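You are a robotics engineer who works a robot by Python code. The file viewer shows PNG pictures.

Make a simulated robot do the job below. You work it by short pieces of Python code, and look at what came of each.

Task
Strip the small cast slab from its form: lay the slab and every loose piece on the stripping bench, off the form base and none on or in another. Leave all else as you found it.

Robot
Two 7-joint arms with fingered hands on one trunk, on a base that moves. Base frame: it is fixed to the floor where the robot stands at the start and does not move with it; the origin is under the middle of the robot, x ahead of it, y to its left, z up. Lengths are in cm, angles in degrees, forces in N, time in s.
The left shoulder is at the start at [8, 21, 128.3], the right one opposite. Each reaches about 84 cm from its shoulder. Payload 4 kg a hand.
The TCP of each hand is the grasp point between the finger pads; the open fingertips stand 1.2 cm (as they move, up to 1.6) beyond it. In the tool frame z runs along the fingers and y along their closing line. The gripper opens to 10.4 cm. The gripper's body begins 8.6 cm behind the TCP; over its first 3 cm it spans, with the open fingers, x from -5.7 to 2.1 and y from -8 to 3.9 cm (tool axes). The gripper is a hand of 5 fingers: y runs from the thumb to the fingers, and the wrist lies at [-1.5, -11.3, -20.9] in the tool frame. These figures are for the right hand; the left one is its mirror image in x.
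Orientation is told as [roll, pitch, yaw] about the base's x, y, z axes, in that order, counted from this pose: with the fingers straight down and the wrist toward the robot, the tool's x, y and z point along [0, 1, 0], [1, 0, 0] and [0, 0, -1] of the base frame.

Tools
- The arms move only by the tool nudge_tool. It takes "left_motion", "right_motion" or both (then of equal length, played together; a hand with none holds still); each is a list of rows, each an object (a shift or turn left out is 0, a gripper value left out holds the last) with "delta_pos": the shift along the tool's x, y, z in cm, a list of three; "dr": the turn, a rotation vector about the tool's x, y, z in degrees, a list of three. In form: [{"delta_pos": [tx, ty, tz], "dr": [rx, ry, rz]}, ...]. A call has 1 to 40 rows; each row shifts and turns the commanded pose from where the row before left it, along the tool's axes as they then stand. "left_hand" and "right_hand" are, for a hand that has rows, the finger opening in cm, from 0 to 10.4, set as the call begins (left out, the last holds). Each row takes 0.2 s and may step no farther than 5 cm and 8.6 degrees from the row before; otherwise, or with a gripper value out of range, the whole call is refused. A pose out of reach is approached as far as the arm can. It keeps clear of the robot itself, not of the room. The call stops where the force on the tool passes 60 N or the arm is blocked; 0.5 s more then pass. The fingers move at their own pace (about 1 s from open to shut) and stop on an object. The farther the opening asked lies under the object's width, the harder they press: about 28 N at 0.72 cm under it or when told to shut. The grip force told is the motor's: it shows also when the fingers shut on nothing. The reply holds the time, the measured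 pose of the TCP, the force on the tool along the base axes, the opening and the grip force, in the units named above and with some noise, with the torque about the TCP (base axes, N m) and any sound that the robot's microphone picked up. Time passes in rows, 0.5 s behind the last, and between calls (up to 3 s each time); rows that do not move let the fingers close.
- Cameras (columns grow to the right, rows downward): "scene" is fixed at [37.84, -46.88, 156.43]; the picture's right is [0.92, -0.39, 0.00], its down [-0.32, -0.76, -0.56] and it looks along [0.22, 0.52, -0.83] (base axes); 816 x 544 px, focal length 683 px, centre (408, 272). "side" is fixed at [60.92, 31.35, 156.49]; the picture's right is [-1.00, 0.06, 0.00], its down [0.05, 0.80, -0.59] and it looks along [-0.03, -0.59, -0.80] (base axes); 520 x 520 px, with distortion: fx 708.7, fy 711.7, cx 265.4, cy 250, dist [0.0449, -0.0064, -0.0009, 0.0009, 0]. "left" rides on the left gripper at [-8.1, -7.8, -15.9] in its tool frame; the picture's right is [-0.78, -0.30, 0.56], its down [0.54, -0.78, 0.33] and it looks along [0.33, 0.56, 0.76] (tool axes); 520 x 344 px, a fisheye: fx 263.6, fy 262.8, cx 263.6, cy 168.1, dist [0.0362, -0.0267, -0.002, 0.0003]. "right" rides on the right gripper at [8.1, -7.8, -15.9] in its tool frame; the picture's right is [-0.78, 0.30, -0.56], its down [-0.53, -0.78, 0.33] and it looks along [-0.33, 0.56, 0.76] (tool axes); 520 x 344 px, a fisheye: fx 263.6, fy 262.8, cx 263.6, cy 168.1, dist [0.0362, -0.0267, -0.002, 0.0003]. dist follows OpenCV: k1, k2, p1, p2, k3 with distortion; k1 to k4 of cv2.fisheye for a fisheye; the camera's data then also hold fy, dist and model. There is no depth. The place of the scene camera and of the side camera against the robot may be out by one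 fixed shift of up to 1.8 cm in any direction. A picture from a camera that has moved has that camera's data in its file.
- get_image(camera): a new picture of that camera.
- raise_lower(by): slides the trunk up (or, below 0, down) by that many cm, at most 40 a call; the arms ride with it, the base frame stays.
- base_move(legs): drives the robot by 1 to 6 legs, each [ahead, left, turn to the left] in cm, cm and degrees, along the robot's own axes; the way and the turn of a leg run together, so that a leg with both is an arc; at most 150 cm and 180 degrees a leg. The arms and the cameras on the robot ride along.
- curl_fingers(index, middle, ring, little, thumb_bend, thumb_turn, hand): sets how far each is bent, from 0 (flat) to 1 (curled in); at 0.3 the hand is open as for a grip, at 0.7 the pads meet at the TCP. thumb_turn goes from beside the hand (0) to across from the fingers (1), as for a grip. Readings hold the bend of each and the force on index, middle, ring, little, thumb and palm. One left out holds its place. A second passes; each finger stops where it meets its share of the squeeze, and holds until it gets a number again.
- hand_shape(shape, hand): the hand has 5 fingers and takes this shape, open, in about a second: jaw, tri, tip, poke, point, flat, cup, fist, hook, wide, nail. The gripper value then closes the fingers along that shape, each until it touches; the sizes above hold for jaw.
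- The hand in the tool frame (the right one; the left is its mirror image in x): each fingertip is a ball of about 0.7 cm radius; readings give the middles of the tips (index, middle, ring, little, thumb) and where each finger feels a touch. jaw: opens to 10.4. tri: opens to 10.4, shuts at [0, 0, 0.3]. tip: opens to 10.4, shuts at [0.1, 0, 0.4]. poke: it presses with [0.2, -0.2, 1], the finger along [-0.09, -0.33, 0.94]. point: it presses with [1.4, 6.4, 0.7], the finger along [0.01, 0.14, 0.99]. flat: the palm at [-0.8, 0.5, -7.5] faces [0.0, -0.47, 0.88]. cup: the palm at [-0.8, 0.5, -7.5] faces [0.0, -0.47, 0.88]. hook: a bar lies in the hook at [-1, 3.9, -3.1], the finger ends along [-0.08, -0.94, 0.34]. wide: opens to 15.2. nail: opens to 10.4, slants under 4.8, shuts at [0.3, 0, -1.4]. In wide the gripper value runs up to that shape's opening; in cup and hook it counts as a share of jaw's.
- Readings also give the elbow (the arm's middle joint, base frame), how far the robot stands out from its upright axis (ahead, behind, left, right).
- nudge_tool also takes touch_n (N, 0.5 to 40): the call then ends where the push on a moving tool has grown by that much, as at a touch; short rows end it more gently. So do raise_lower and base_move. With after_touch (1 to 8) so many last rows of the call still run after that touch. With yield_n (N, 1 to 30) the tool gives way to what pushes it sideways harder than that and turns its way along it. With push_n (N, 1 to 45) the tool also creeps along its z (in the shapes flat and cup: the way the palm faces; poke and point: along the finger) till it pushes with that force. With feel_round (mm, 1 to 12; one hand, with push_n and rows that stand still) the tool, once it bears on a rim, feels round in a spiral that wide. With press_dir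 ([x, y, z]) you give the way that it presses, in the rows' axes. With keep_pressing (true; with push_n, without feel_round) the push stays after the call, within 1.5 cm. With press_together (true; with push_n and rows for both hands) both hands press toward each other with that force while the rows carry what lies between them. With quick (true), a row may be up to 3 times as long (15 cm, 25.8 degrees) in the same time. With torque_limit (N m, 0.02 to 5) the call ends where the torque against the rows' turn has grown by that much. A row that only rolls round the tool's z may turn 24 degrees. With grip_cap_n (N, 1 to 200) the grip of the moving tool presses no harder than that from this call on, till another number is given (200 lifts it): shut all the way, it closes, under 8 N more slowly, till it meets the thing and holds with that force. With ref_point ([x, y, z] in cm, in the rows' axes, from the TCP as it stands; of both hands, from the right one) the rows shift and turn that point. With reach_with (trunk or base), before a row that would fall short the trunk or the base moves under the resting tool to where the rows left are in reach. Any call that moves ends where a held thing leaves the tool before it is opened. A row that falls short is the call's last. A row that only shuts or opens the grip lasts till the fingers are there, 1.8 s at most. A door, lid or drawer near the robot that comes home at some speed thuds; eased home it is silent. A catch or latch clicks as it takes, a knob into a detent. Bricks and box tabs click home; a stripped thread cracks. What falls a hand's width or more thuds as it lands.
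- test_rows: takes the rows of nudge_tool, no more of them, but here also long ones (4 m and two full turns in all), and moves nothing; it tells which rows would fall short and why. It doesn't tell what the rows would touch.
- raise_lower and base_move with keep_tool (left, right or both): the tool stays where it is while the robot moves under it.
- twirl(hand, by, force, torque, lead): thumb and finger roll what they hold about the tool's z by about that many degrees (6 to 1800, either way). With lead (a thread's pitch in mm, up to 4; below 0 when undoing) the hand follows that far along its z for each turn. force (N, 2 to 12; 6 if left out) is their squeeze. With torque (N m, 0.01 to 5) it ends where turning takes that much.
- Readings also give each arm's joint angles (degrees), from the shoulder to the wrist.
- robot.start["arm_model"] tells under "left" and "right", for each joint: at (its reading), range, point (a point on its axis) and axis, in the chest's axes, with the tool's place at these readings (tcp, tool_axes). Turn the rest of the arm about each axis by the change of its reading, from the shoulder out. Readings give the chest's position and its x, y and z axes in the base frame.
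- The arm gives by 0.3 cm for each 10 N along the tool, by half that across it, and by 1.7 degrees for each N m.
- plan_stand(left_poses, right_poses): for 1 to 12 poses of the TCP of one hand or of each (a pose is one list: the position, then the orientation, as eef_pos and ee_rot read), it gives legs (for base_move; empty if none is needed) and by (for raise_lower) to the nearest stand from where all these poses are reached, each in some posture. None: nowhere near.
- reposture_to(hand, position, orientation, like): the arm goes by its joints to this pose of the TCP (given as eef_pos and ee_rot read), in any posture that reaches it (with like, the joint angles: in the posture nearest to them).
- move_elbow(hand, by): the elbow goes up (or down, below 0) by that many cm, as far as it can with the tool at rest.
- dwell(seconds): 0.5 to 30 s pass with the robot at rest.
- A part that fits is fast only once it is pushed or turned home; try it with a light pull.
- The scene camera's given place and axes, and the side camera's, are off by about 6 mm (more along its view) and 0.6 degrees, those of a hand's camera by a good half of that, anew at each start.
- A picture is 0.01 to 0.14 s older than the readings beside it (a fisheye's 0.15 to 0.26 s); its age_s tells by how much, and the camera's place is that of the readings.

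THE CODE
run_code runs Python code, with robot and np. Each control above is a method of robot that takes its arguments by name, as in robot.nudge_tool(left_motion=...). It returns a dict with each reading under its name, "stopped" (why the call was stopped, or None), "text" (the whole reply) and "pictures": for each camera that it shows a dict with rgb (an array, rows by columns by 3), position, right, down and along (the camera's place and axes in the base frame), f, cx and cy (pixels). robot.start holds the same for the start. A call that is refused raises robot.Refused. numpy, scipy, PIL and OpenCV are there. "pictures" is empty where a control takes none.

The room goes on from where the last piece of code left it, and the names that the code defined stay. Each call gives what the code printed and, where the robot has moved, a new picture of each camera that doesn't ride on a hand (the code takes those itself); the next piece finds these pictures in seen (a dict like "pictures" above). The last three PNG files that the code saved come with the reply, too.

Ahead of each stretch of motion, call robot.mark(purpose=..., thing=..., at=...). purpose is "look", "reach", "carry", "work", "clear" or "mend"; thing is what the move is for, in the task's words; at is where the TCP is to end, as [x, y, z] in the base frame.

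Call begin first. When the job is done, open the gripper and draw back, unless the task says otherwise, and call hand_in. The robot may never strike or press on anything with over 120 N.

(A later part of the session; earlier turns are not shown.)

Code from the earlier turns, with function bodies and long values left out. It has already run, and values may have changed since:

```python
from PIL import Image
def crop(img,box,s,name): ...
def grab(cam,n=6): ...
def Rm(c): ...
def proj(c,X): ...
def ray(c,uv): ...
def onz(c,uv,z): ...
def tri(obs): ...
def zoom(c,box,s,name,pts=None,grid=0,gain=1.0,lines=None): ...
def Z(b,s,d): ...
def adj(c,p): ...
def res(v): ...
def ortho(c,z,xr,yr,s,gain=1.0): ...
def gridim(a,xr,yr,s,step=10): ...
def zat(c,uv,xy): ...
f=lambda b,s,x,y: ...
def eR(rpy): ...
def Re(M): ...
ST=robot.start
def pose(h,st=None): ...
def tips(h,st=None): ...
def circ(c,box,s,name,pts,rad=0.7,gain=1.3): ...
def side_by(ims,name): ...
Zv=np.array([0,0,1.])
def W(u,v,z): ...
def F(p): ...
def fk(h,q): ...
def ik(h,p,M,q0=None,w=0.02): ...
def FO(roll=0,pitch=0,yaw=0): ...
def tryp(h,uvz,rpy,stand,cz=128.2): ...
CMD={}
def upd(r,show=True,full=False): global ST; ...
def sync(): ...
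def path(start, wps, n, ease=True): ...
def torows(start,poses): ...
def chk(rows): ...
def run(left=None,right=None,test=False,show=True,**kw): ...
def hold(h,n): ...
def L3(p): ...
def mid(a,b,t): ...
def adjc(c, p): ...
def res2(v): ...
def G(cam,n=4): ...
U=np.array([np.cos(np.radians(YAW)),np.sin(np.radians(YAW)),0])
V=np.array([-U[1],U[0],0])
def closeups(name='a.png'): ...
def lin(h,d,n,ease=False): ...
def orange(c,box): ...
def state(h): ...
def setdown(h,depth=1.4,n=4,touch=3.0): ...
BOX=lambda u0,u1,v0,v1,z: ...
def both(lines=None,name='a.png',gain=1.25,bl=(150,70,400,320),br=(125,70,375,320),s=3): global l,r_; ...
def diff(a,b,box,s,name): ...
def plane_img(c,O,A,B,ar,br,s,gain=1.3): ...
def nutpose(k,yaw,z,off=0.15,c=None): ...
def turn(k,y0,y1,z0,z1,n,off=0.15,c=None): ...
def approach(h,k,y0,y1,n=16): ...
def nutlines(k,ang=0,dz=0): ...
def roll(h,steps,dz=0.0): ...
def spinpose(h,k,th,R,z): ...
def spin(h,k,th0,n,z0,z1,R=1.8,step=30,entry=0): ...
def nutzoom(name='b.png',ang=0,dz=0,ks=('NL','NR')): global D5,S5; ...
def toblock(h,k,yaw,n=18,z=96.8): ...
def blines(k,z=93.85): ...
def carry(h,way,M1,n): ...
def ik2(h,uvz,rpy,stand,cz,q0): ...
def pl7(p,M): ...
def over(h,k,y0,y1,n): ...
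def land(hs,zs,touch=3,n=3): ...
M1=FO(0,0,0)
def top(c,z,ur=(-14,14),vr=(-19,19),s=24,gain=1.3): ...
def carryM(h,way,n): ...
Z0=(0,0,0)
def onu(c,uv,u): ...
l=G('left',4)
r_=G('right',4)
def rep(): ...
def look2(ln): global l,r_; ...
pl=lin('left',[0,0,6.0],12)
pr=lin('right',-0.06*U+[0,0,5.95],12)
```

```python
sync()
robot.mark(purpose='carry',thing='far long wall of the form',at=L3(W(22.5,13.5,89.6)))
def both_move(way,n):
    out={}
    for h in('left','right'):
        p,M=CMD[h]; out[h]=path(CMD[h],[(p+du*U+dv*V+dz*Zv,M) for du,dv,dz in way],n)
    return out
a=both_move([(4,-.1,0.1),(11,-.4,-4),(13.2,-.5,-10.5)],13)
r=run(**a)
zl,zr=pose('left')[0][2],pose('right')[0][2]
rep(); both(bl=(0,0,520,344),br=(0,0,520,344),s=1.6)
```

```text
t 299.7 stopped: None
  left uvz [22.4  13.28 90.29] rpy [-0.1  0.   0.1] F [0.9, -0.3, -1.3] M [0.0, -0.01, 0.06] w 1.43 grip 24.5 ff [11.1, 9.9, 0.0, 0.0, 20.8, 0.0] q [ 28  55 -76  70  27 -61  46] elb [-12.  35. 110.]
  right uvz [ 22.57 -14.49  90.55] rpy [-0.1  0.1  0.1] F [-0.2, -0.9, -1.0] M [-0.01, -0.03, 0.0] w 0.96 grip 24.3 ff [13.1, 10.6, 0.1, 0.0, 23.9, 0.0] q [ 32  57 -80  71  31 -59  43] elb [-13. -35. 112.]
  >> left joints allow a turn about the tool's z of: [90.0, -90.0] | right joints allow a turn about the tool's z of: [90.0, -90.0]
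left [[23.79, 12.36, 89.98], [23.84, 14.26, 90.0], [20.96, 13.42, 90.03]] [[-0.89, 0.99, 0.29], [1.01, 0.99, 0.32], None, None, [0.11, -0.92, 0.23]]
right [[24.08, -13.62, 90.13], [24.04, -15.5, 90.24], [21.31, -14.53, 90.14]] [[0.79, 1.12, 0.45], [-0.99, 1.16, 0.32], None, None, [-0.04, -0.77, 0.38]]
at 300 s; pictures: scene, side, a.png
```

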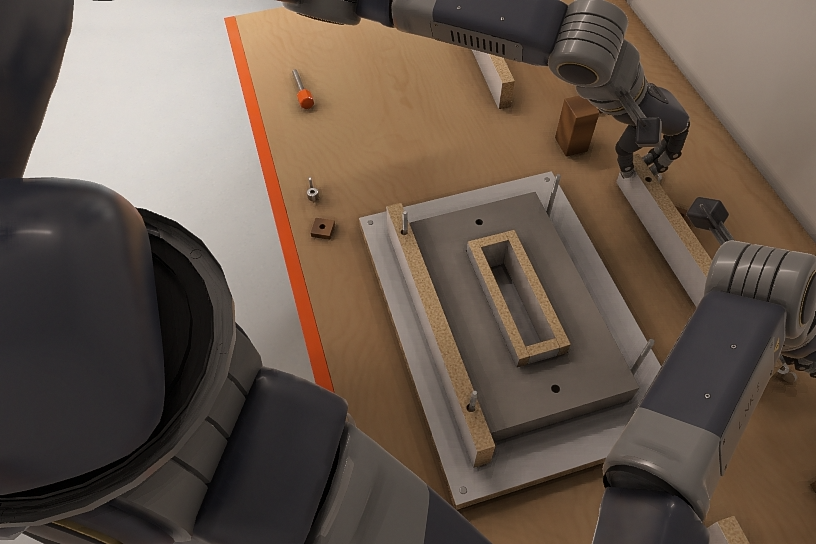

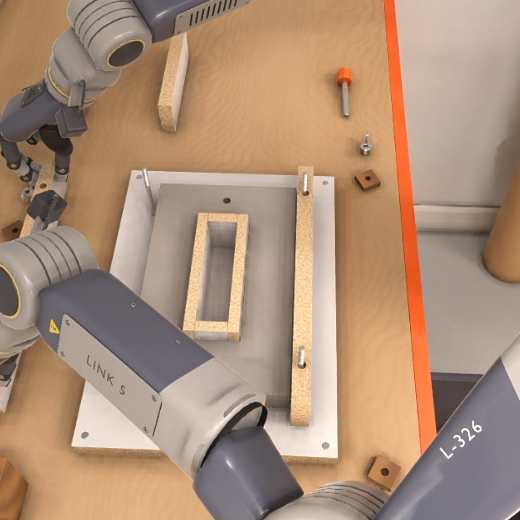

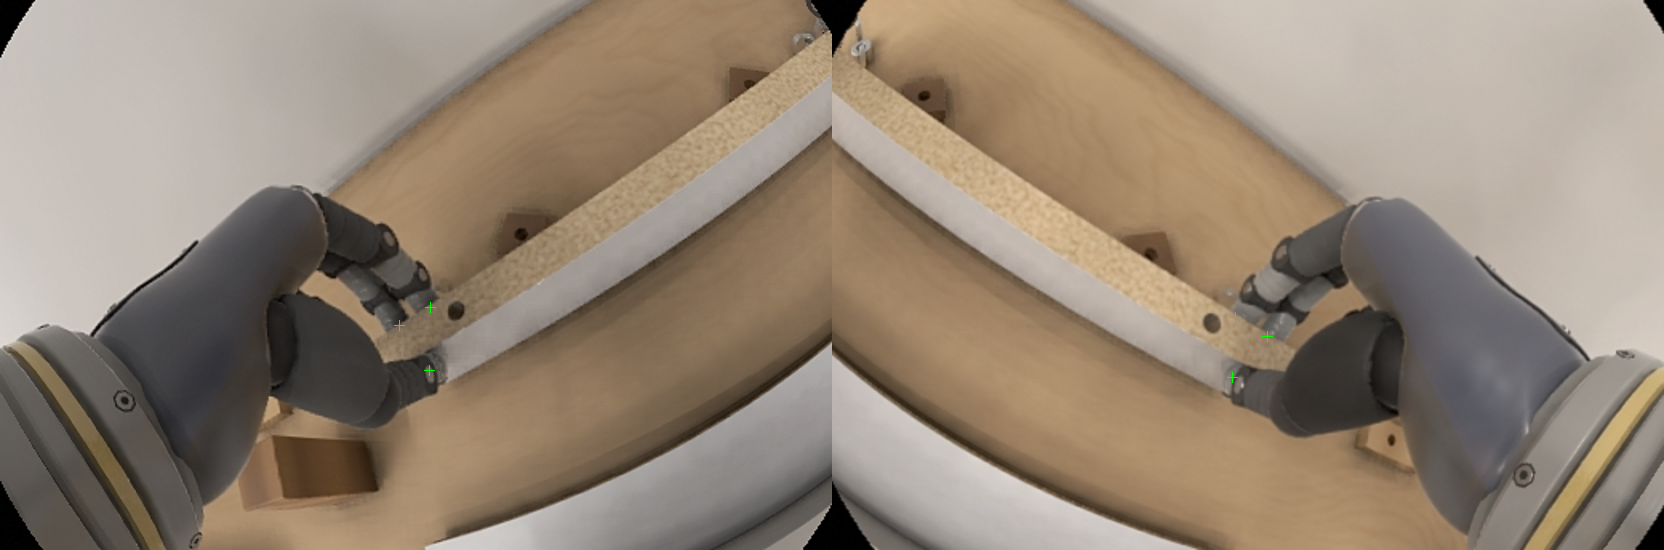

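```python
sync()
r=run(left=lin('left',[0,0,89.5-CMD['left'][0][2]],3),right=lin('right',[0,0,89.38-CMD['right'][0][2]],3))
sync()
def to_near(h,s,z=91.5):
    return hold(h,2)+carryM(h,[(22.3,s*14,94,Z0),(16,s*16,98.5,Z0),(-2,s*16,98.5,Z0),(-8.8,s*14.5,95.6,Z0),(-9.45,s*14,93.4,Z0),(-9.45,s*14,z,Z0)],18)
pl,pr=to_near('left',1),to_near('right',-1)
run(left=pl,right=pr,test=True)
```

```text
t 300.8 stopped: None
  left uvz [22.47 13.27 89.56] rpy [0.  0.  0.1] F [-0.5, 0.9, -2.1] M [-0.02, 0.03, 0.06] w 1.43 grip 23.8 ff [11.2, 10.0, 0.1, 0.1, 20.7, 0.0] q [ 28  55 -78  69  27 -60  46] elb [-11.  35. 111.]
  right uvz [ 22.5  -14.67  89.46] rpy [-0.1  0.  -0. ] F [-0.5, -1.3, 2.5] M [0.02, 0.03, -0.02] w 0.96 grip 23.8 ff [13.6, 10.8, 0.0, 0.0, 24.9, 0.0] q [ 32  56 -80  69  30 -57  43] elb [-13. -35. 111.]
  >> left joints allow a turn about the tool's z of: [90.0, -90.0] | right joints allow a turn about the tool's z of: [90.0, -90.0]
{'left_motion': (np.float64(3.14), np.float64(0.03)), 'right_motion': (np.float64(3.14), np.float64(0.04))}
every row is in reach
left fingertips at the last pose, as now bent (base frame): [[57.0, -1.2, 91.2], [57.2, 0.7, 91.2], [55.6, 2.4, 98.0], [55.5, 3.6, 98.6], [54.3, 0.1, 91.2]]
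right fingertips at the last pose, as now bent (base frame): [[54.4, -27.5, 90.8], [54.3, -29.3, 90.9], [52.1, -30.6, 97.7], [51.9, -31.7, 98.2], [51.6, -28.1, 90.8]]
at 301 s; pictures: scene, side
```

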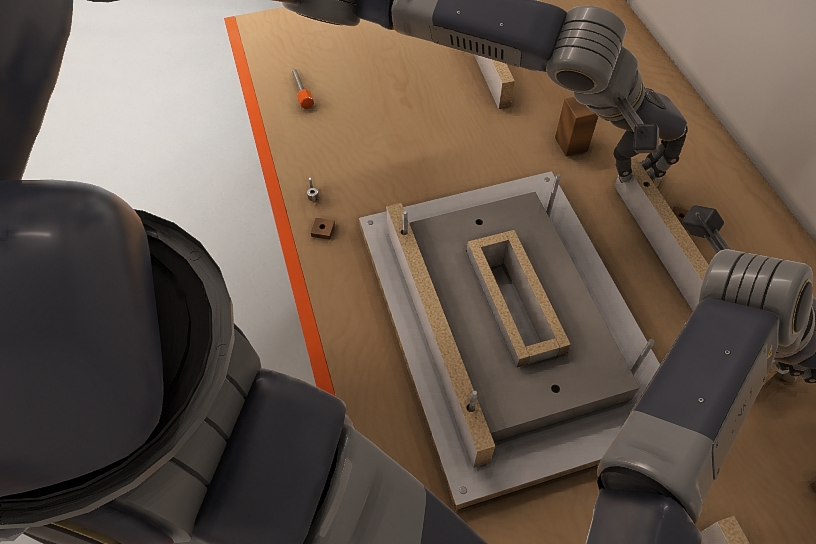

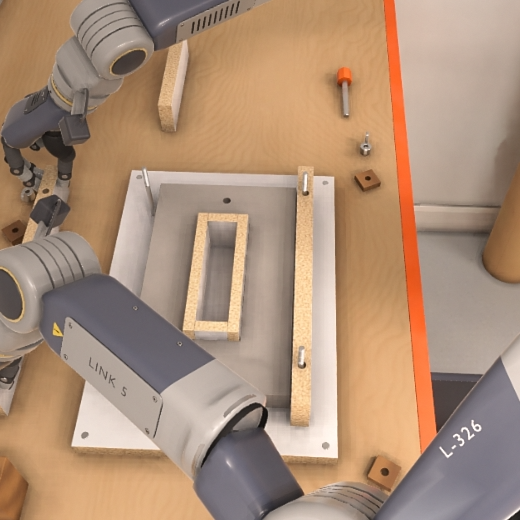

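```python
for cz in (128.2,133,137.7):
    print(cz)
    tryp('left',(-9.5,14,91.5),(0,0,0),(-40.5,.9),cz); tryp('right',(-9.5,-14,91.5),(0,0,0),(-40.5,.9),cz)
    tryp('left',(-9.5,14,101),(0,0,0),(-40.5,.9),cz)
    tryp('left',(16.8,14,89.6),(0,0,0),(-40.5,.9),cz)
    tryp('left',(0,11,88.8),(0,0,-90),(-40.5,.9),cz)
```

```text
128.2
l (-9.5, 14, 91.5) (0, 0, 0) err 0.00 [ -6 -27 -16 132 -19 -71  18] elbow [-48.  24. 102.]
r (-9.5, -14, 91.5) (0, 0, 0) err 0.00 [ -6 -28 -10 133 -14 -69  14] elbow [-49. -22. 103.]
l (-9.5, 14, 101) (0, 0, 0) err 0.00 [ 55 -30 -71 144 -30 -91  -8] elbow [-43.  11. 102.]
l (16.8, 14, 89.6) (0, 0, 0) err 0.00 [-16  24   8  82  -8 -70   7] elbow [-23.  19. 100.]
l (0, 11, 88.8) (0, 0, -90) err 0.00 [ 55  44 -87  92  76 -73 -60] elbow [-23.  40. 107.]
133
l (-9.5, 14, 91.5) (0, 0, 0) err 0.00 [-15 -29  -8 124 -19 -61  25] elbow [-48.  26. 108.]
r (-9.5, -14, 91.5) (0, 0, 0) err 0.00 [-11 -31  -6 125 -14 -59  19] elbow [-50. -24. 108.]
l (-9.5, 14, 101) (0, 0, 0) err 0.00 [ 17 -24 -36 138 -21 -81   8] elbow [-46.  19. 106.]
l (16.8, 14, 89.6) (0, 0, 0) err 0.00 [-10  22   0  76  -7 -61  11] elbow [-24.  20. 104.]
l (0, 11, 88.8) (0, 0, -90) err 0.00 [ 55  35 -84  85  69 -73 -68] elbow [-25.  37. 108.]
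137.7
l (-9.5, 14, 91.5) (0, 0, 0) err 0.00 [-18 -30  -6 115 -20 -52  30] elbow [-49.  27. 113.]
r (-9.5, -14, 91.5) (0, 0, 0) err 0.00 [-12 -32  -5 116 -15 -50  22] elbow [-50. -24. 113.]
l (-9.5, 14, 101) (0, 0, 0) err 0.00 [ -6 -27 -16 132 -19 -71  18] elbow [-48.  24. 112.]
l (16.8, 14, 89.6) (0, 0, 0) err 0.00 [ -8  21  -3  68  -7 -53  13] elbow [-24.  21. 109.]
l (0, 11, 88.8) (0, 0, -90) err 0.00 [ 53  26 -77  78  62 -74 -77] elbow [-26.  33. 111.]
at 301 s; pictures: none, as the robot has not moved
```

```python
sync()
robot.mark(purpose='clear',thing='far long wall of the form',at=L3(W(22.3,14,94)))
pl=lin('left',[0,0,-.1],2)+carryM('left',[(22.4,13.4,92.5,Z0)],2)
pr=hold('right',2)+carryM('right',[(22.45,-14.6,92.5,Z0)],2)
def to_near(h,s,st,z=91.7):
    return path(st,[(W(*w),M1) for w in [(21,s*14.5,95.8),(14,s*16.2,98.5),(-2,s*16.2,98.5),(-8.8,s*14.5,95.6),(-9.45,s*14,93.4),(-9.45,s*14,z)]],16)
r=run(left=pl,right=pr,left_hand=3.6,right_hand=3.6,show=False)
robot.mark(purpose='reach',thing='near long wall of the form',at=L3(W(-9.45,14,91.55)))
r=run(left=to_near('left',1,CMD['left']),right=to_near('right',-1,CMD['right']))
rep(); both(lines=BOX(-10.4,-8.5,-15.85,15.85,91.9))
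```

```text
t 306.5 stopped: None
  left uvz [-9.45 13.97 91.95] rpy [ 0.  0. -0.] F [-0.9, -0.3, -0.2] M [0.0, 0.01, 0.01] w 3.66 grip 0.1 ff [0.1, 0.1, 0.0, 0.1, 0.0, 0.1] q [  78   46 -138  133   -6  -84   73] elb [-29.  44. 109.]
  right uvz [ -9.67 -14.21  91.4 ] rpy [-0.1  0.1  0.1] F [0.2, -0.1, 0.4] M [-0.01, -0.02, -0.02] w 3.52 grip 0.1 ff [0.1, 0.0, 0.1, 0.0, 0.1, 0.0] q [  84   49 -140  133   -6  -78   71] elb [-32. -44. 110.]
  >> left joints allow a turn about the tool's z of: [70.0, -40.0] | right joints allow a turn about the tool's z of: [50.0, -70.0]
left [[-7.07, 13.14, 91.51], [-7.01, 14.94, 91.52], [-12.04, 14.13, 91.71]] None
right [[-7.08, -13.26, 90.99], [-7.2, -15.08, 91.04], [-12.27, -14.1, 91.12]] None
at 307 s; pictures: scene, side, a.png
```

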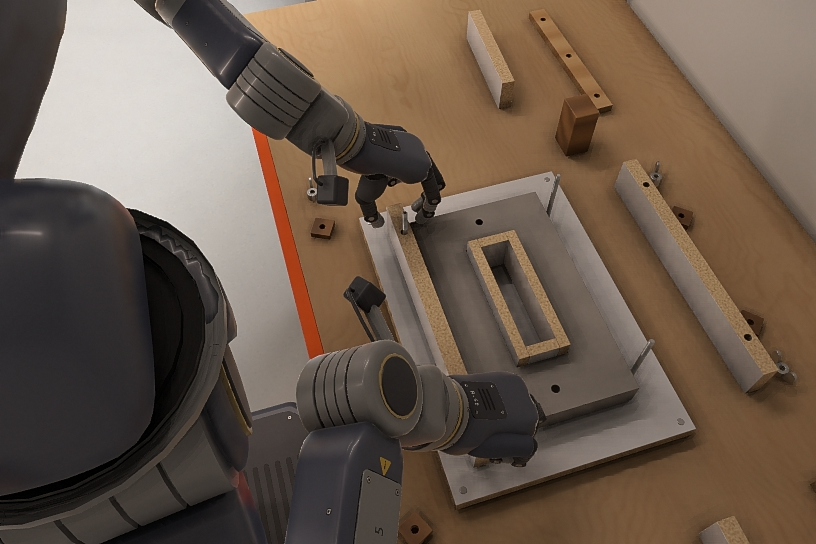

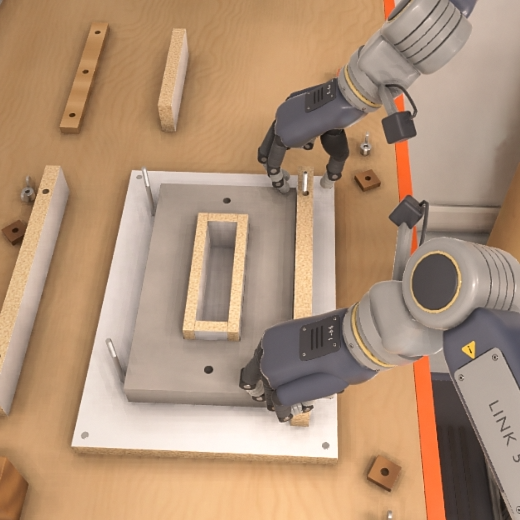

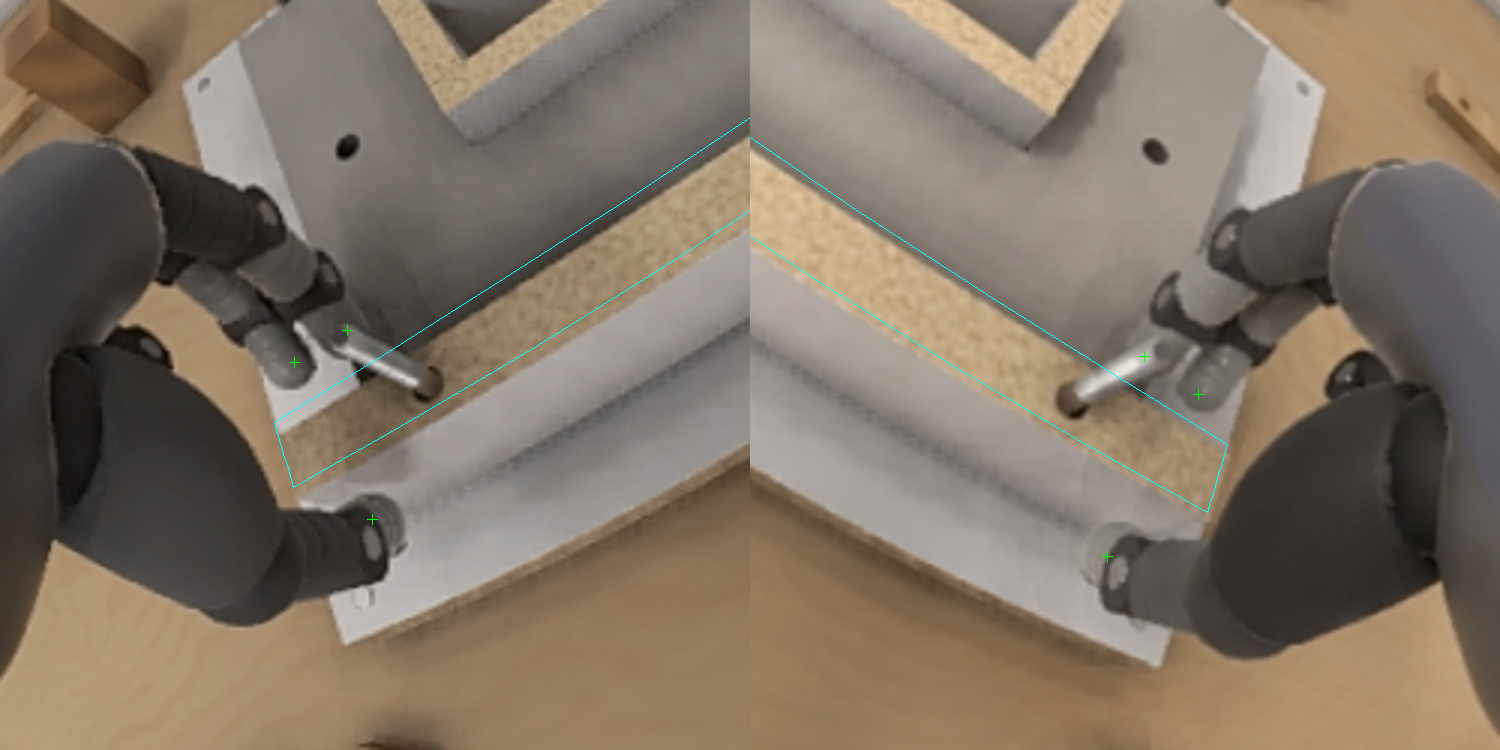

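```python
sync()
r=run(left=carryM('left',[(-9.62,14,91.55,Z0)],1),right=carryM('right',[(-9.55,-14.1,91.52,Z0)],1),left_hand=2.8,right_hand=2.8)
zl,zr=pose('left')[0][2],pose('right')[0][2]
if 91.35<zl<91.75 and 91.35<zr<91.75 and ST['left_wrist_force'][2]<2.5 and ST['right_wrist_force'][2]<2.5:
    sync(); r=run(left=hold('left',1),right=hold('right',1),left_hand=0,right_hand=0,grip_cap_n=24)
rep(); look2(BOX(-10.45,-8.55,-15.85,15.85,91.9))
```

```text
t 307.2 stopped: None
  left uvz [-9.56 14.08 91.46] rpy [ 0.1  0.  -0. ] F [0.2, 0.2, -0.4] M [0.03, 0.0, 0.01] w 3.12 grip 7.1 ff [0.0, 0.0, 0.0, 0.0, 0.0, 0.0] q [  78   46 -139  132   -7  -83   74] elb [-29.  45. 108.]
  right uvz [ -9.52 -13.98  91.59] rpy [-0.1  0.1 -0. ] F [-0.4, 0.1, 0.0] M [0.01, 0.02, 0.01] w 2.91 grip 0.0 ff [0.0, 0.1, 0.1, 0.0, 0.5, 0.0] q [  83   49 -140  133   -6  -79   71] elb [-31. -43. 110.]
  >> left joints allow a turn about the tool's z of: [70.0, -40.0] | right joints allow a turn about the tool's z of: [50.0, -70.0]
t 308.8 stopped: None
  left uvz [-9.61 14.07 91.45] rpy [ 0.   0.  -0.1] F [1.0, -0.6, 1.4] M [0.0, 0.0, 0.0] w 1.94 grip 23.8 ff [9.9, 8.7, 0.0, 0.0, 18.5, 0.0] q [  78   46 -139  132   -7  -83   74] elb [-29.  44. 108.]
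  right uvz [ -9.47 -13.93  91.62] rpy [0.  0.1 0.2] F [-0.1, 0.5, -0.1] M [0.01, 0.01, 0.04] w 1.64 grip 24.2 ff [7.8, 12.1, 0.1, 0.0, 20.1, 0.0] q [  83   49 -139  133   -5  -79   71] elb [-31. -44. 110.]
  >> left joints allow a turn about the tool's z of: [70.0, -40.0] | right joints allow a turn about the tool's z of: [50.0, -70.0]
left [[-8.01, 13.24, 91.17], [-7.99, 15.04, 91.18], [-10.83, 14.05, 91.34]] [[-0.76, 1.12, 0.23], [0.93, 1.19, 0.17], None, None, [0.05, -0.69, 0.15]]
right [[-8.09, -13.16, 91.32], [-8.12, -14.97, 91.2], [-10.84, -14.01, 91.45]] [[0.73, 0.92, 0.31], [-0.99, 0.89, 0.37], None, None, [-0.04, -1.01, 0.15]]
at 309 s; pictures: scene, side, a.png
```

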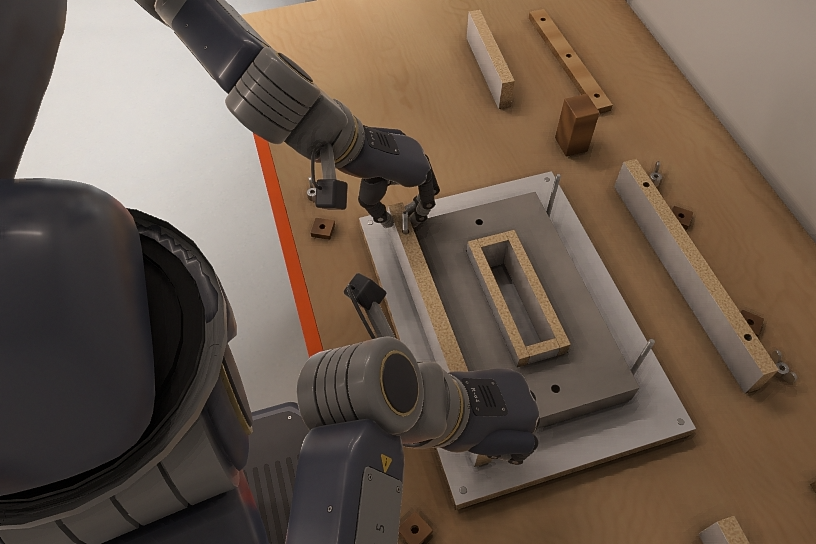

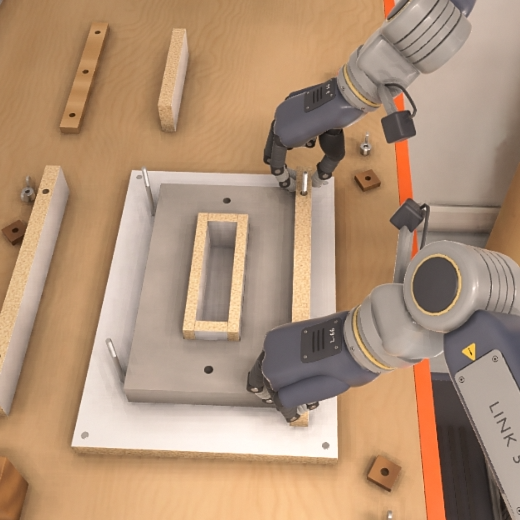

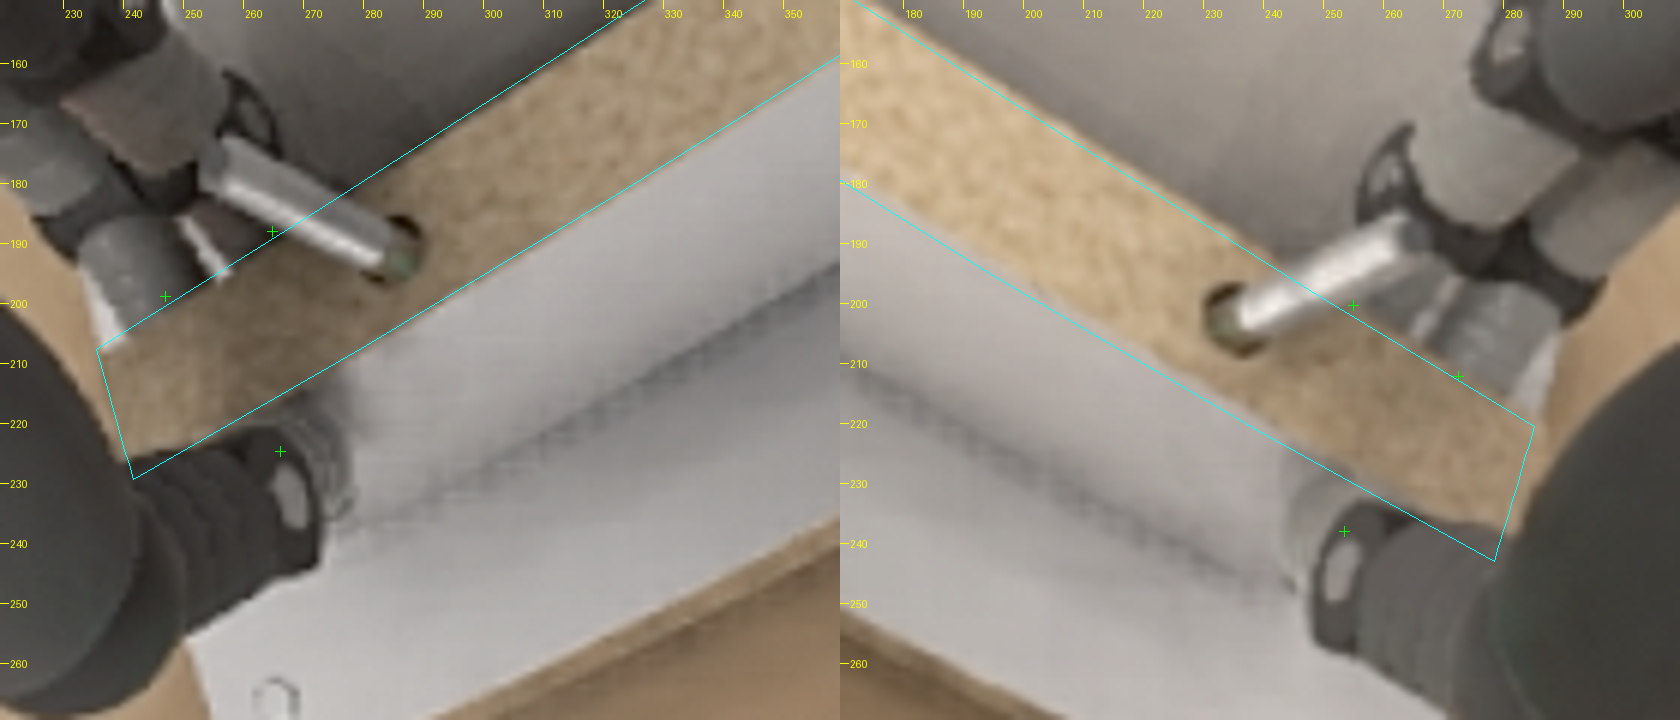

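```python
sync(); ZL,ZR=CMD['left'][0][2],CMD['right'][0][2]
robot.mark(purpose='work',thing='near long wall of the form',at=L3(CMD['left'][0]+[0,0,9.6]))
r=upd(robot.raise_lower(by=1.5,touch_n=6))
dz=pose('left')[0][2]-ZL
rep(); look2(BOX(-10.45,-8.55,-15.85,15.85,91.9+dz))
```

```text
t 310.3 stopped: None
  left uvz [-9.61 14.17 92.92] rpy [ 0.   0.  -0.1] F [-0.1, -0.8, -0.5] M [-0.01, 0.01, 0.01] w 1.94 grip 24.3 ff [9.5, 8.6, 0.1, 0.0, 18.3, 0.0] q [  78   46 -138  133   -7  -83   74] elb [-29.  44. 110.]
  right uvz [ -9.56 -14.05  93.05] rpy [-0.1  0.1  0.1] F [-0.3, 1.0, -1.0] M [-0.01, 0.0, 0.07] w 1.6 grip 23.4 ff [7.7, 11.8, 0.0, 0.0, 19.7, 0.0] q [  83   48 -139  133   -5  -79   71] elb [-31. -44. 111.]
left [[-8.01, 13.34, 92.64], [-7.99, 15.14, 92.65], [-10.83, 14.15, 92.81]] [[-0.79, 1.1, 0.26], [0.93, 1.25, 0.22], None, None, [-0.01, -0.74, 0.04]]
right [[-8.18, -13.28, 92.75], [-8.28, -15.02, 92.63], [-10.93, -14.13, 92.88]] [[0.81, 0.91, 0.29], [-0.97, 0.83, 0.35], None, None, [0.02, -0.99, 0.3]]
at 310 s; pictures: scene, side, a.png
```

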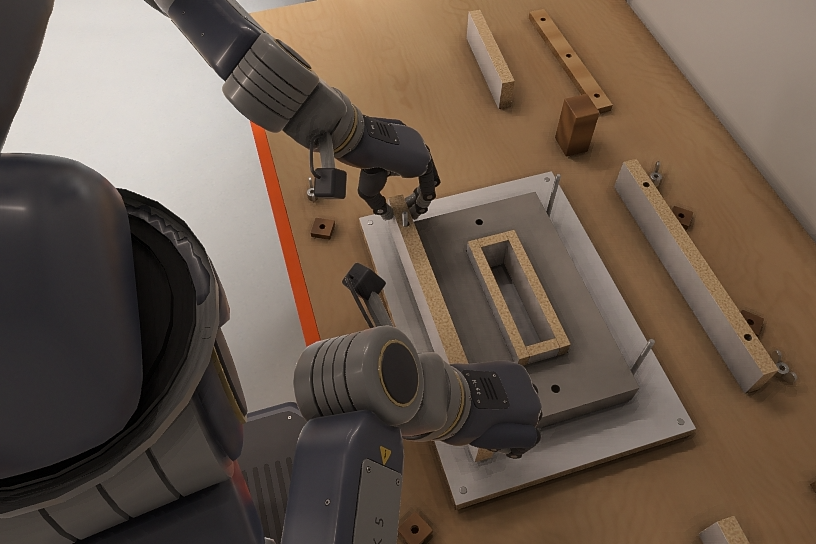

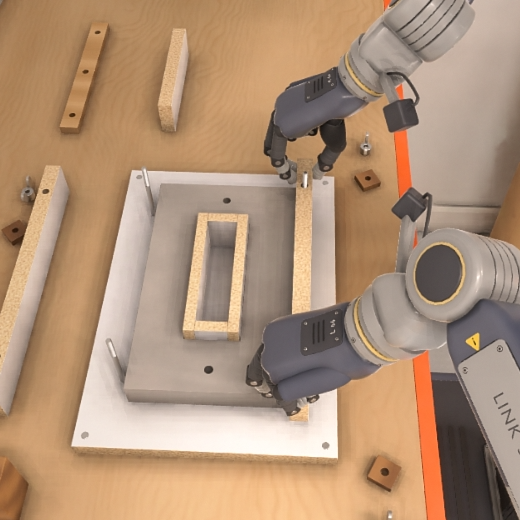

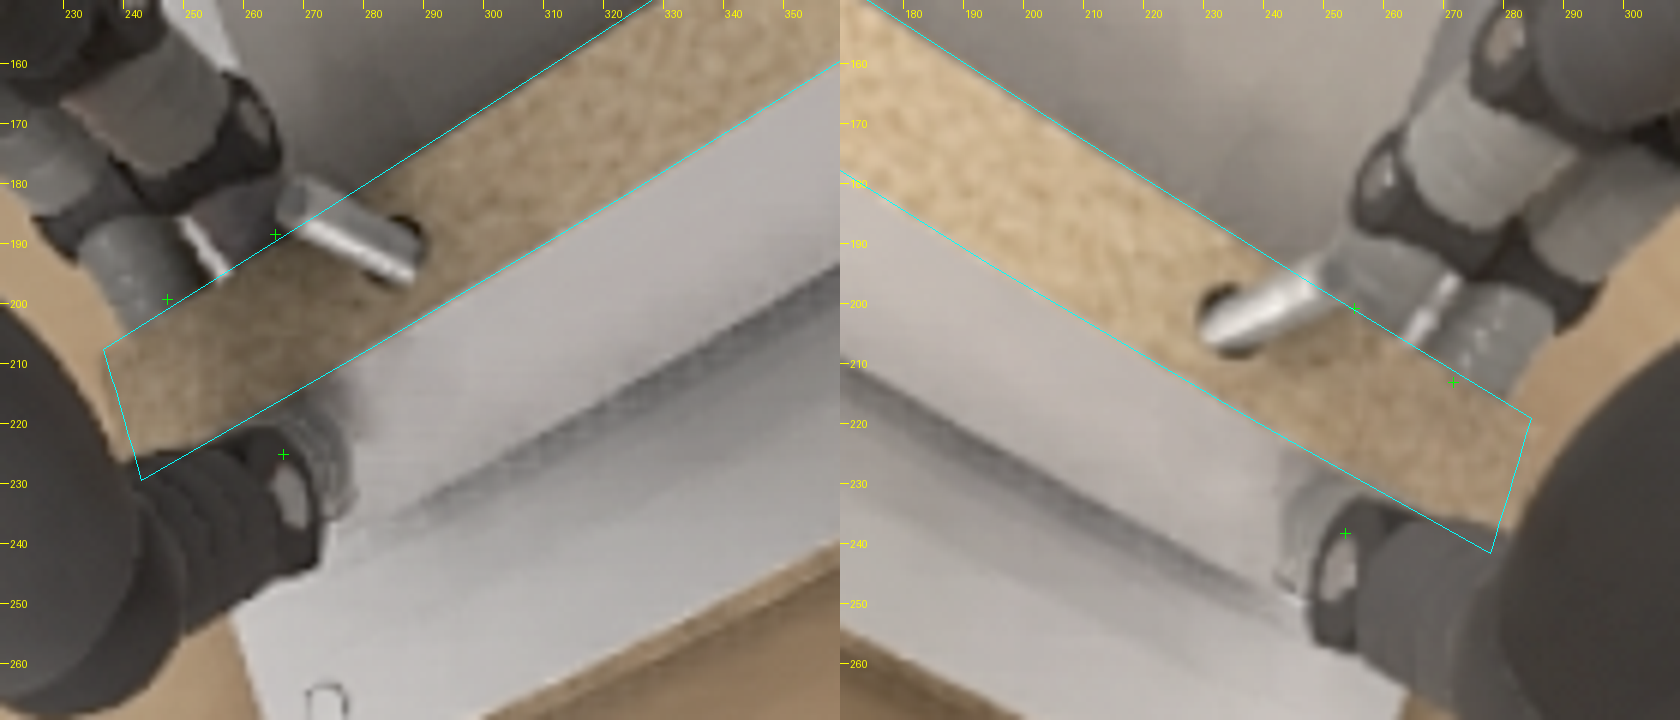

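```python
r=upd(robot.raise_lower(by=8.3,touch_n=5))
dz=pose('left')[0][2]-ZL
rep(); both(bl=(0,0,520,344),br=(0,0,520,344),s=1.6,lines=BOX(-10.45,-8.55,-15.85,15.85,91.9+dz))
sync()
du=16.8-(-9.55); dzl=(ZL-1.88+0.7)-CMD['left'][0][2]
a=both_move([(8,0,0.2),(20.5,-.3,0.1),(25,-.5,-3),(du,-.5,dzl)],20)
run(**a,test=True)
```

```text
t 316.0 stopped: None
  left uvz [ -9.54  14.02 101.26] rpy [ 0.   0.  -0.1] F [-1.2, -1.9, -0.8] M [-0.04, 0.01, -0.03] w 1.93 grip 23.2 ff [9.9, 8.9, 0.0, 0.1, 18.6, 0.0] q [  78   46 -138  133   -7  -83   74] elb [-29.  44. 118.]
  right uvz [ -9.35 -13.99 101.37] rpy [-0.   0.1  0.1] F [-0.6, 3.1, -1.3] M [0.03, 0.02, 0.03] w 1.65 grip 24.3 ff [8.4, 12.0, 0.0, 0.1, 20.4, 0.0] q [  83   49 -139  134   -5  -79   70] elb [-31. -44. 119.]
left [[-7.94, 13.18, 100.98], [-7.92, 14.98, 100.99], [-10.76, 14.0, 101.15]] [[-0.78, 1.16, 0.31], [0.9, 1.29, 0.15], None, None, [0.04, -0.71, 0.09]]
right [[-7.98, -13.22, 101.07], [-8.07, -14.96, 100.95], [-10.84, -14.04, 101.17]] [[0.79, 0.88, 0.25], [-1.08, 0.92, 0.45], None, None, [0.01, -0.99, 0.09]]
{'left_motion': (np.float64(2.31), np.float64(0.0)), 'right_motion': (np.float64(2.31), np.float64(0.0))}
every row is in reach
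left fingertips at the last pose, as now bent (base frame): [[83.3, -4.3, 90.1], [83.4, -2.6, 90.1], [81.6, -0.8, 96.9], [81.5, 0.4, 97.4], [80.5, -3.2, 90.3]]
right fingertips at the last pose, as now bent (base frame): [[80.6, -30.5, 90.2], [80.4, -32.3, 90.1], [78.5, -33.6, 97.1], [78.3, -34.8, 97.6], [77.7, -31.0, 90.3]]
at 316 s; pictures: scene, side, a.png
```

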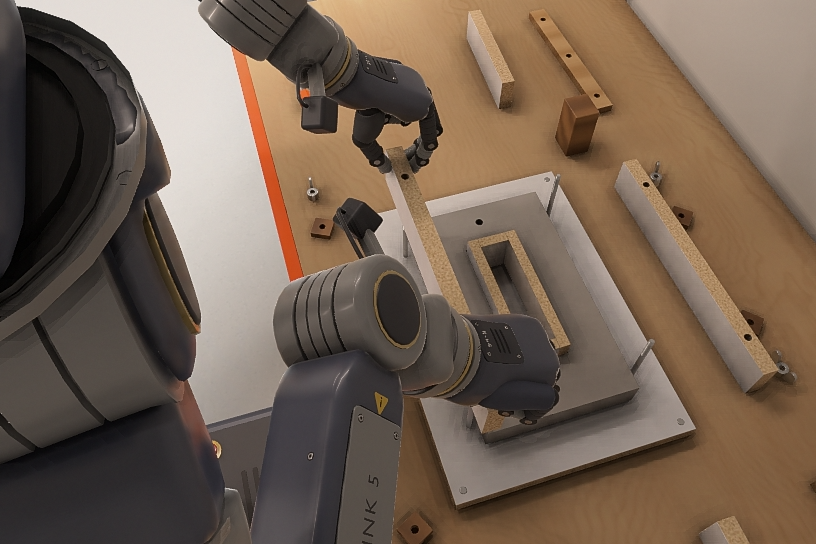

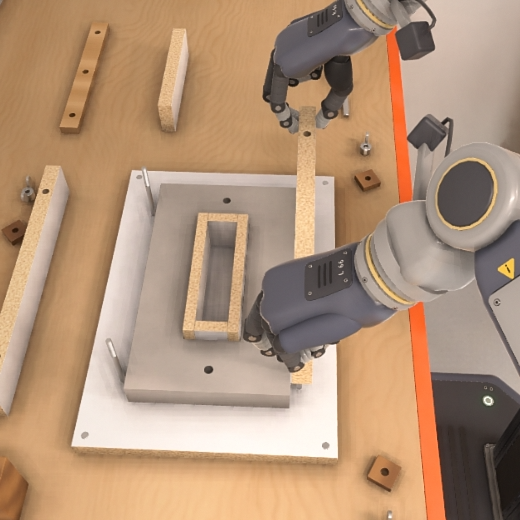

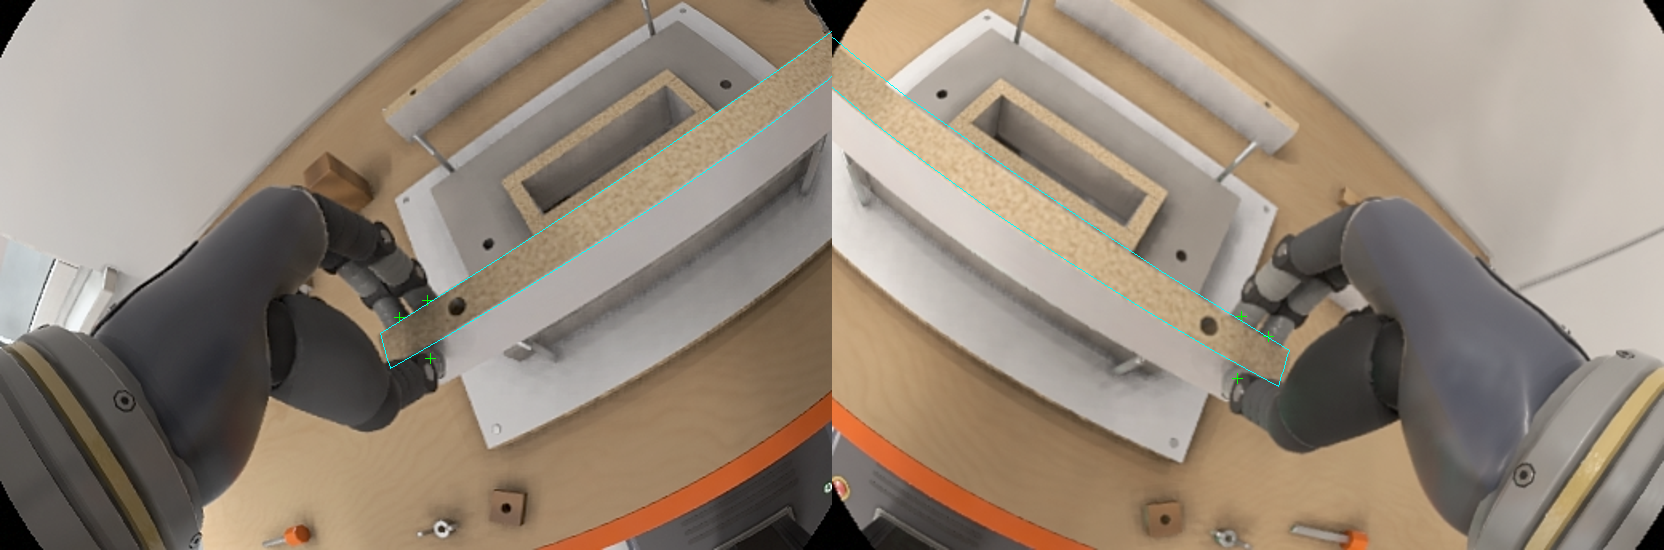

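```python
robot.mark(purpose='carry',thing='near long wall of the form',at=L3(W(16.8,13.5,ZL-1.88)))
du=16.8-(-9.42)
a=both_move([(8,0,0.7),(20.5,-.3,0.6),(25,-.5,-3),(du,-.5,dzl)],22)
r=run(**a)
rep(); both(bl=(0,0,520,344),br=(0,0,520,344),s=1.6)
```

```text
t 320.8 stopped: None
  left uvz [16.41 13.45 90.43] rpy [ 0.   0.  -0.1] F [-0.5, -1.9, -1.2] M [-0.02, -0.07, 0.02] w 1.93 grip 24.0 ff [10.1, 8.6, 0.0, 0.0, 18.4, 0.1] q [ 36  43 -88  72  14 -52  53] elb [-17.  35. 116.]
  right uvz [ 16.74 -14.35  90.39] rpy [ 0.1 -0.2  0.4] F [-0.6, 1.9, -0.6] M [-0.02, 0.02, 0.05] w 1.64 grip 24.0 ff [8.8, 11.6, 0.1, 0.1, 20.7, 0.0] q [ 39  44 -89  72  17 -50  50] elb [-18. -35. 116.]
  >> left joints allow a turn about the tool's z of: [40.0, -100.0] | right joints allow a turn about the tool's z of: [100.0, -30.0]
left [[18.0, 12.62, 90.15], [18.03, 14.42, 90.16], [15.19, 13.43, 90.32]] [[-0.82, 1.22, 0.32], [0.9, 1.2, 0.33], None, None, [-0.03, -0.72, 0.14]]
right [[17.95, -13.64, 90.26], [18.03, -15.31, 89.97], [15.23, -14.39, 90.14]] [[0.62, 0.81, 0.25], [-0.96, 0.85, 0.4], None, None, [-0.04, -1.06, 0.15]]
at 321 s; pictures: scene, side, a.png
```

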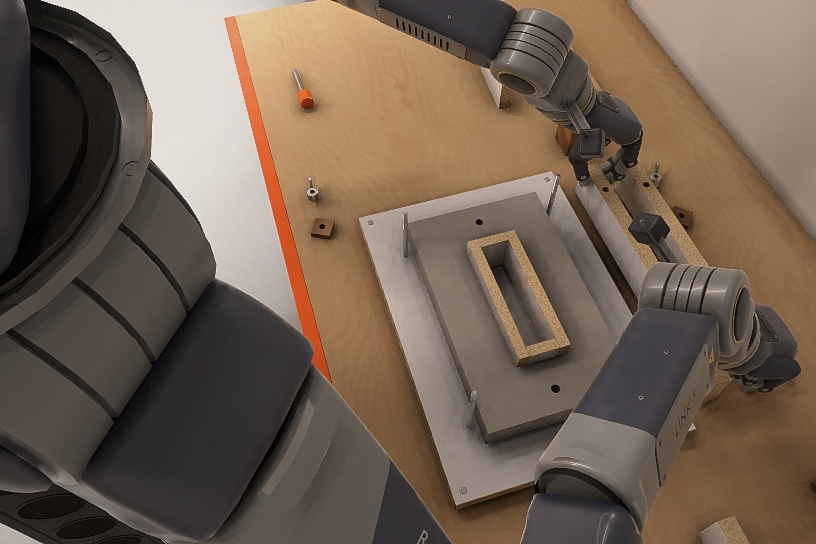

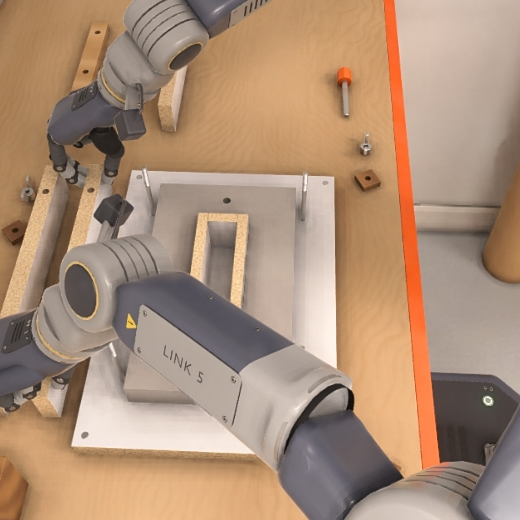

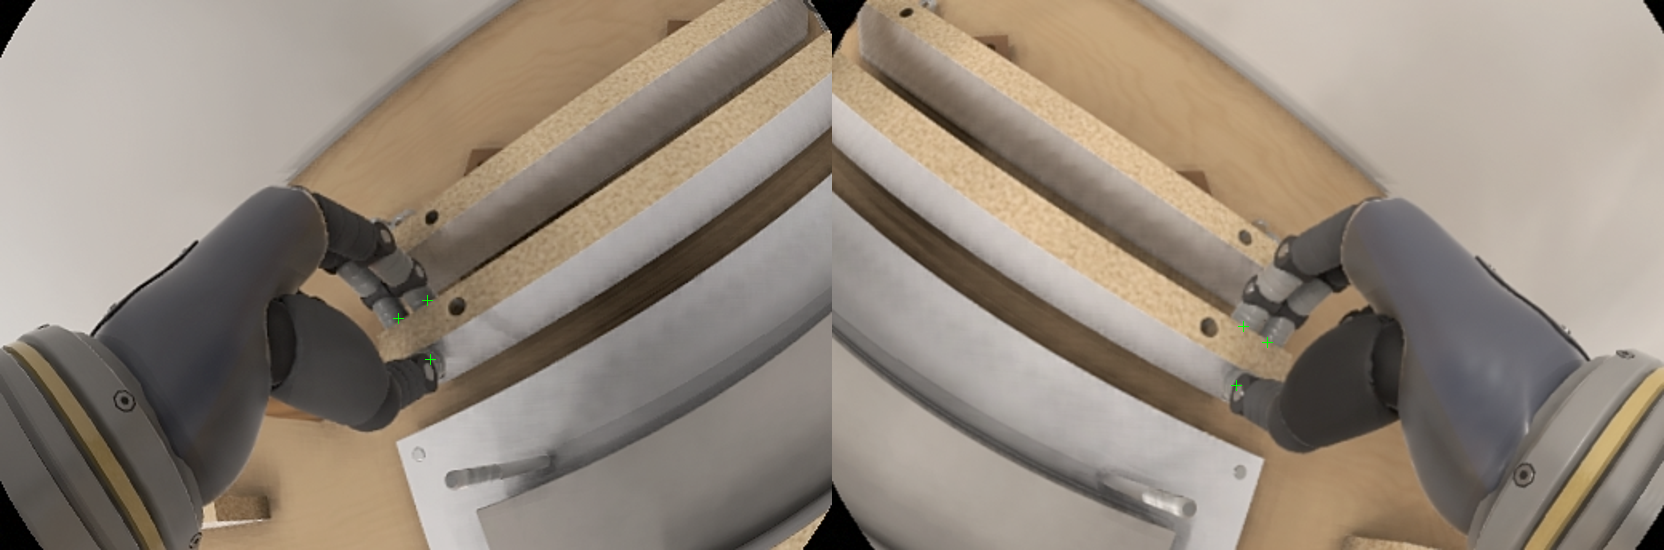

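```python
sync()
r=run(left=lin('left',0.25*U+[0,0,89.48-CMD['left'][0][2]],3),right=lin('right',0.1*U+[0,0,89.66-CMD['right'][0][2]],3))
sync()
pl0=hold('left',2)+lin('left',[0,0,3],2); pr0=hold('right',2)+lin('right',[0,0,3],2)
pl=path(pl0[-1],[(W(*w),M1) for w in [(16.5,15,96),(12,24,99),(7,28,99)]],16)
pr=path(pr0[-1],[(W(*w),M1) for w in [(16,-13.5,96.3),(11,-8,98.5),(1,-1.5,97),(-2.3,0,94),(-2.3,0,91.7)]],16)
run(left=pl0+pl,right=pr0+pr,test=True)
```

```text
t 321.9 stopped: None
  left uvz [16.96 13.49 89.55] rpy [ 0.  -0.1 -0. ] F [-1.9, -0.3, 6.3] M [0.01, 0.0, -0.04] w 1.93 grip 23.8 ff [9.6, 8.7, 0.0, 0.0, 20.8, 0.0] q [ 34  43 -87  69  14 -50  53] elb [-17.  35. 116.]
  right uvz [ 16.91 -14.48  89.73] rpy [ 0.1 -0.2  0.3] F [-0.1, 0.1, -1.4] M [-0.01, 0.02, 0.03] w 1.64 grip 23.5 ff [9.3, 11.4, 0.0, 0.1, 20.5, 0.1] q [ 38  44 -89  70  17 -48  50] elb [-18. -35. 116.]
  >> left joints allow a turn about the tool's z of: [30.0, -90.0] | right joints allow a turn about the tool's z of: [100.0, -30.0]
{'left_motion': (np.float64(1.85), np.float64(0.03)), 'right_motion': (np.float64(2.55), np.float64(0.13))}
every row is in reach
left fingertips at the last pose, as now bent (base frame): [[74.9, 11.2, 98.5], [75.1, 12.8, 98.5], [73.3, 14.7, 105.3], [73.2, 15.9, 105.8], [72.2, 12.2, 98.7]]
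right fingertips at the last pose, as now bent (base frame): [[62.9, -14.2, 91.5], [62.7, -15.9, 91.3], [60.8, -17.2, 98.3], [60.6, -18.4, 98.8], [60.0, -14.7, 91.5]]
at 322 s; pictures: scene, side
```

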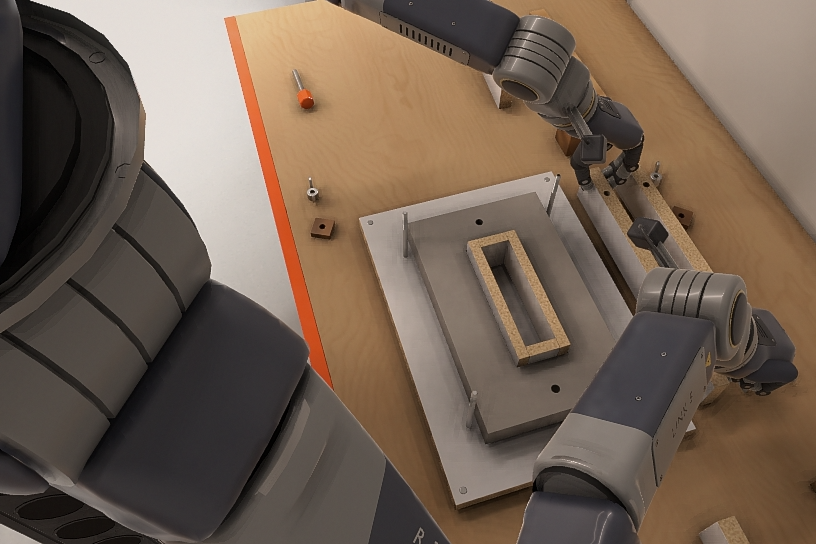

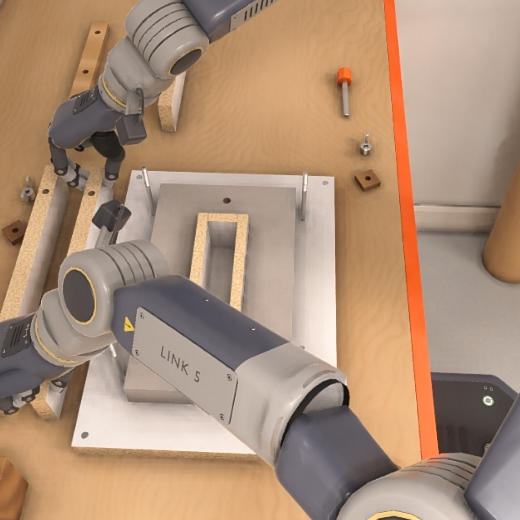

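```python
robot.mark(purpose='clear',thing='near long wall of the form',at=L3(CMD['right'][0]+[0,0,3]))
pr0=lin('right',[0,0,-.15],1); pr0=pr0*2+path(pr0[-1],[(CMD['right'][0]+[0,0,3],M1)],2,ease=False)
r=run(left=pl0,right=pr0,left_hand=3.4,right_hand=3.3,show=False)
robot.mark(purpose='reach',thing='near core board',at=L3(W(-2.3,0,91.5)))
pl=path(CMD['left'],[(W(*w),M1) for w in [(16.5,15,96.5),(12,24,99),(7,28,99)]],15)
pr=path(CMD['right'],[(W(*w),M1) for w in [(16,-13.5,97),(11,-8,98.7),(1,-1.5,97),(-2.3,0,94.5),(-2.3,0,92.0)]],15)
r=run(left=pl,right=pr,left_hand=2.7,right_hand=2.7)
core=BOX(-2.96,-1.72,-8,8,91.9)+BOX(1.72,2.96,-8,8,91.9)
rep(); r_=G('right',4); sd=G('side',3); sc=G('scene',3)
zoom(r_,(60,70,400,320),3.6,'a.png',gain=1.3,pts=tips('right')[[0,1,4]],lines=core)
zoom(sd,(160,190,300,360),5,'b.png',pts=tips('right')[[0,1,4]],lines=core)
```

```text
t 327.3 stopped: None
  left uvz [ 6.79 28.23 98.69] rpy [ 0.  0. -0.] F [-0.8, 0.7, -0.9] M [0.01, 0.04, 0.02] w 2.44 grip 0.1 ff [0.1, 0.1, 0.1, 0.1, 0.1, 0.1] q [  82   47 -102  103   28  -58   32] elb [-31.  44. 118.]
  right uvz [-2.45  0.29 92.03] rpy [-0.4 -0.1 -0.3] F [0.3, 0.7, 1.1] M [0.03, -0.02, -0.02] w 2.83 grip 0.1 ff [0.2, 0.0, 0.1, 0.0, 0.1, 0.0] q [  35   29 -108   97   -9  -79   79] elb [-21. -30. 112.]
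  >> left joints allow a turn about the tool's z of: [190.0, -90.0] | right joints allow a turn about the tool's z of: [70.0, -80.0]
left [[8.81, 27.33, 98.3], [8.9, 29.15, 98.29], [4.75, 28.23, 98.39]] None
right [[-0.47, 1.18, 91.65], [-0.46, -0.56, 91.72], [-4.47, 0.34, 91.76]] None
at 327 s; pictures: scene, side, a.png, b.png
```

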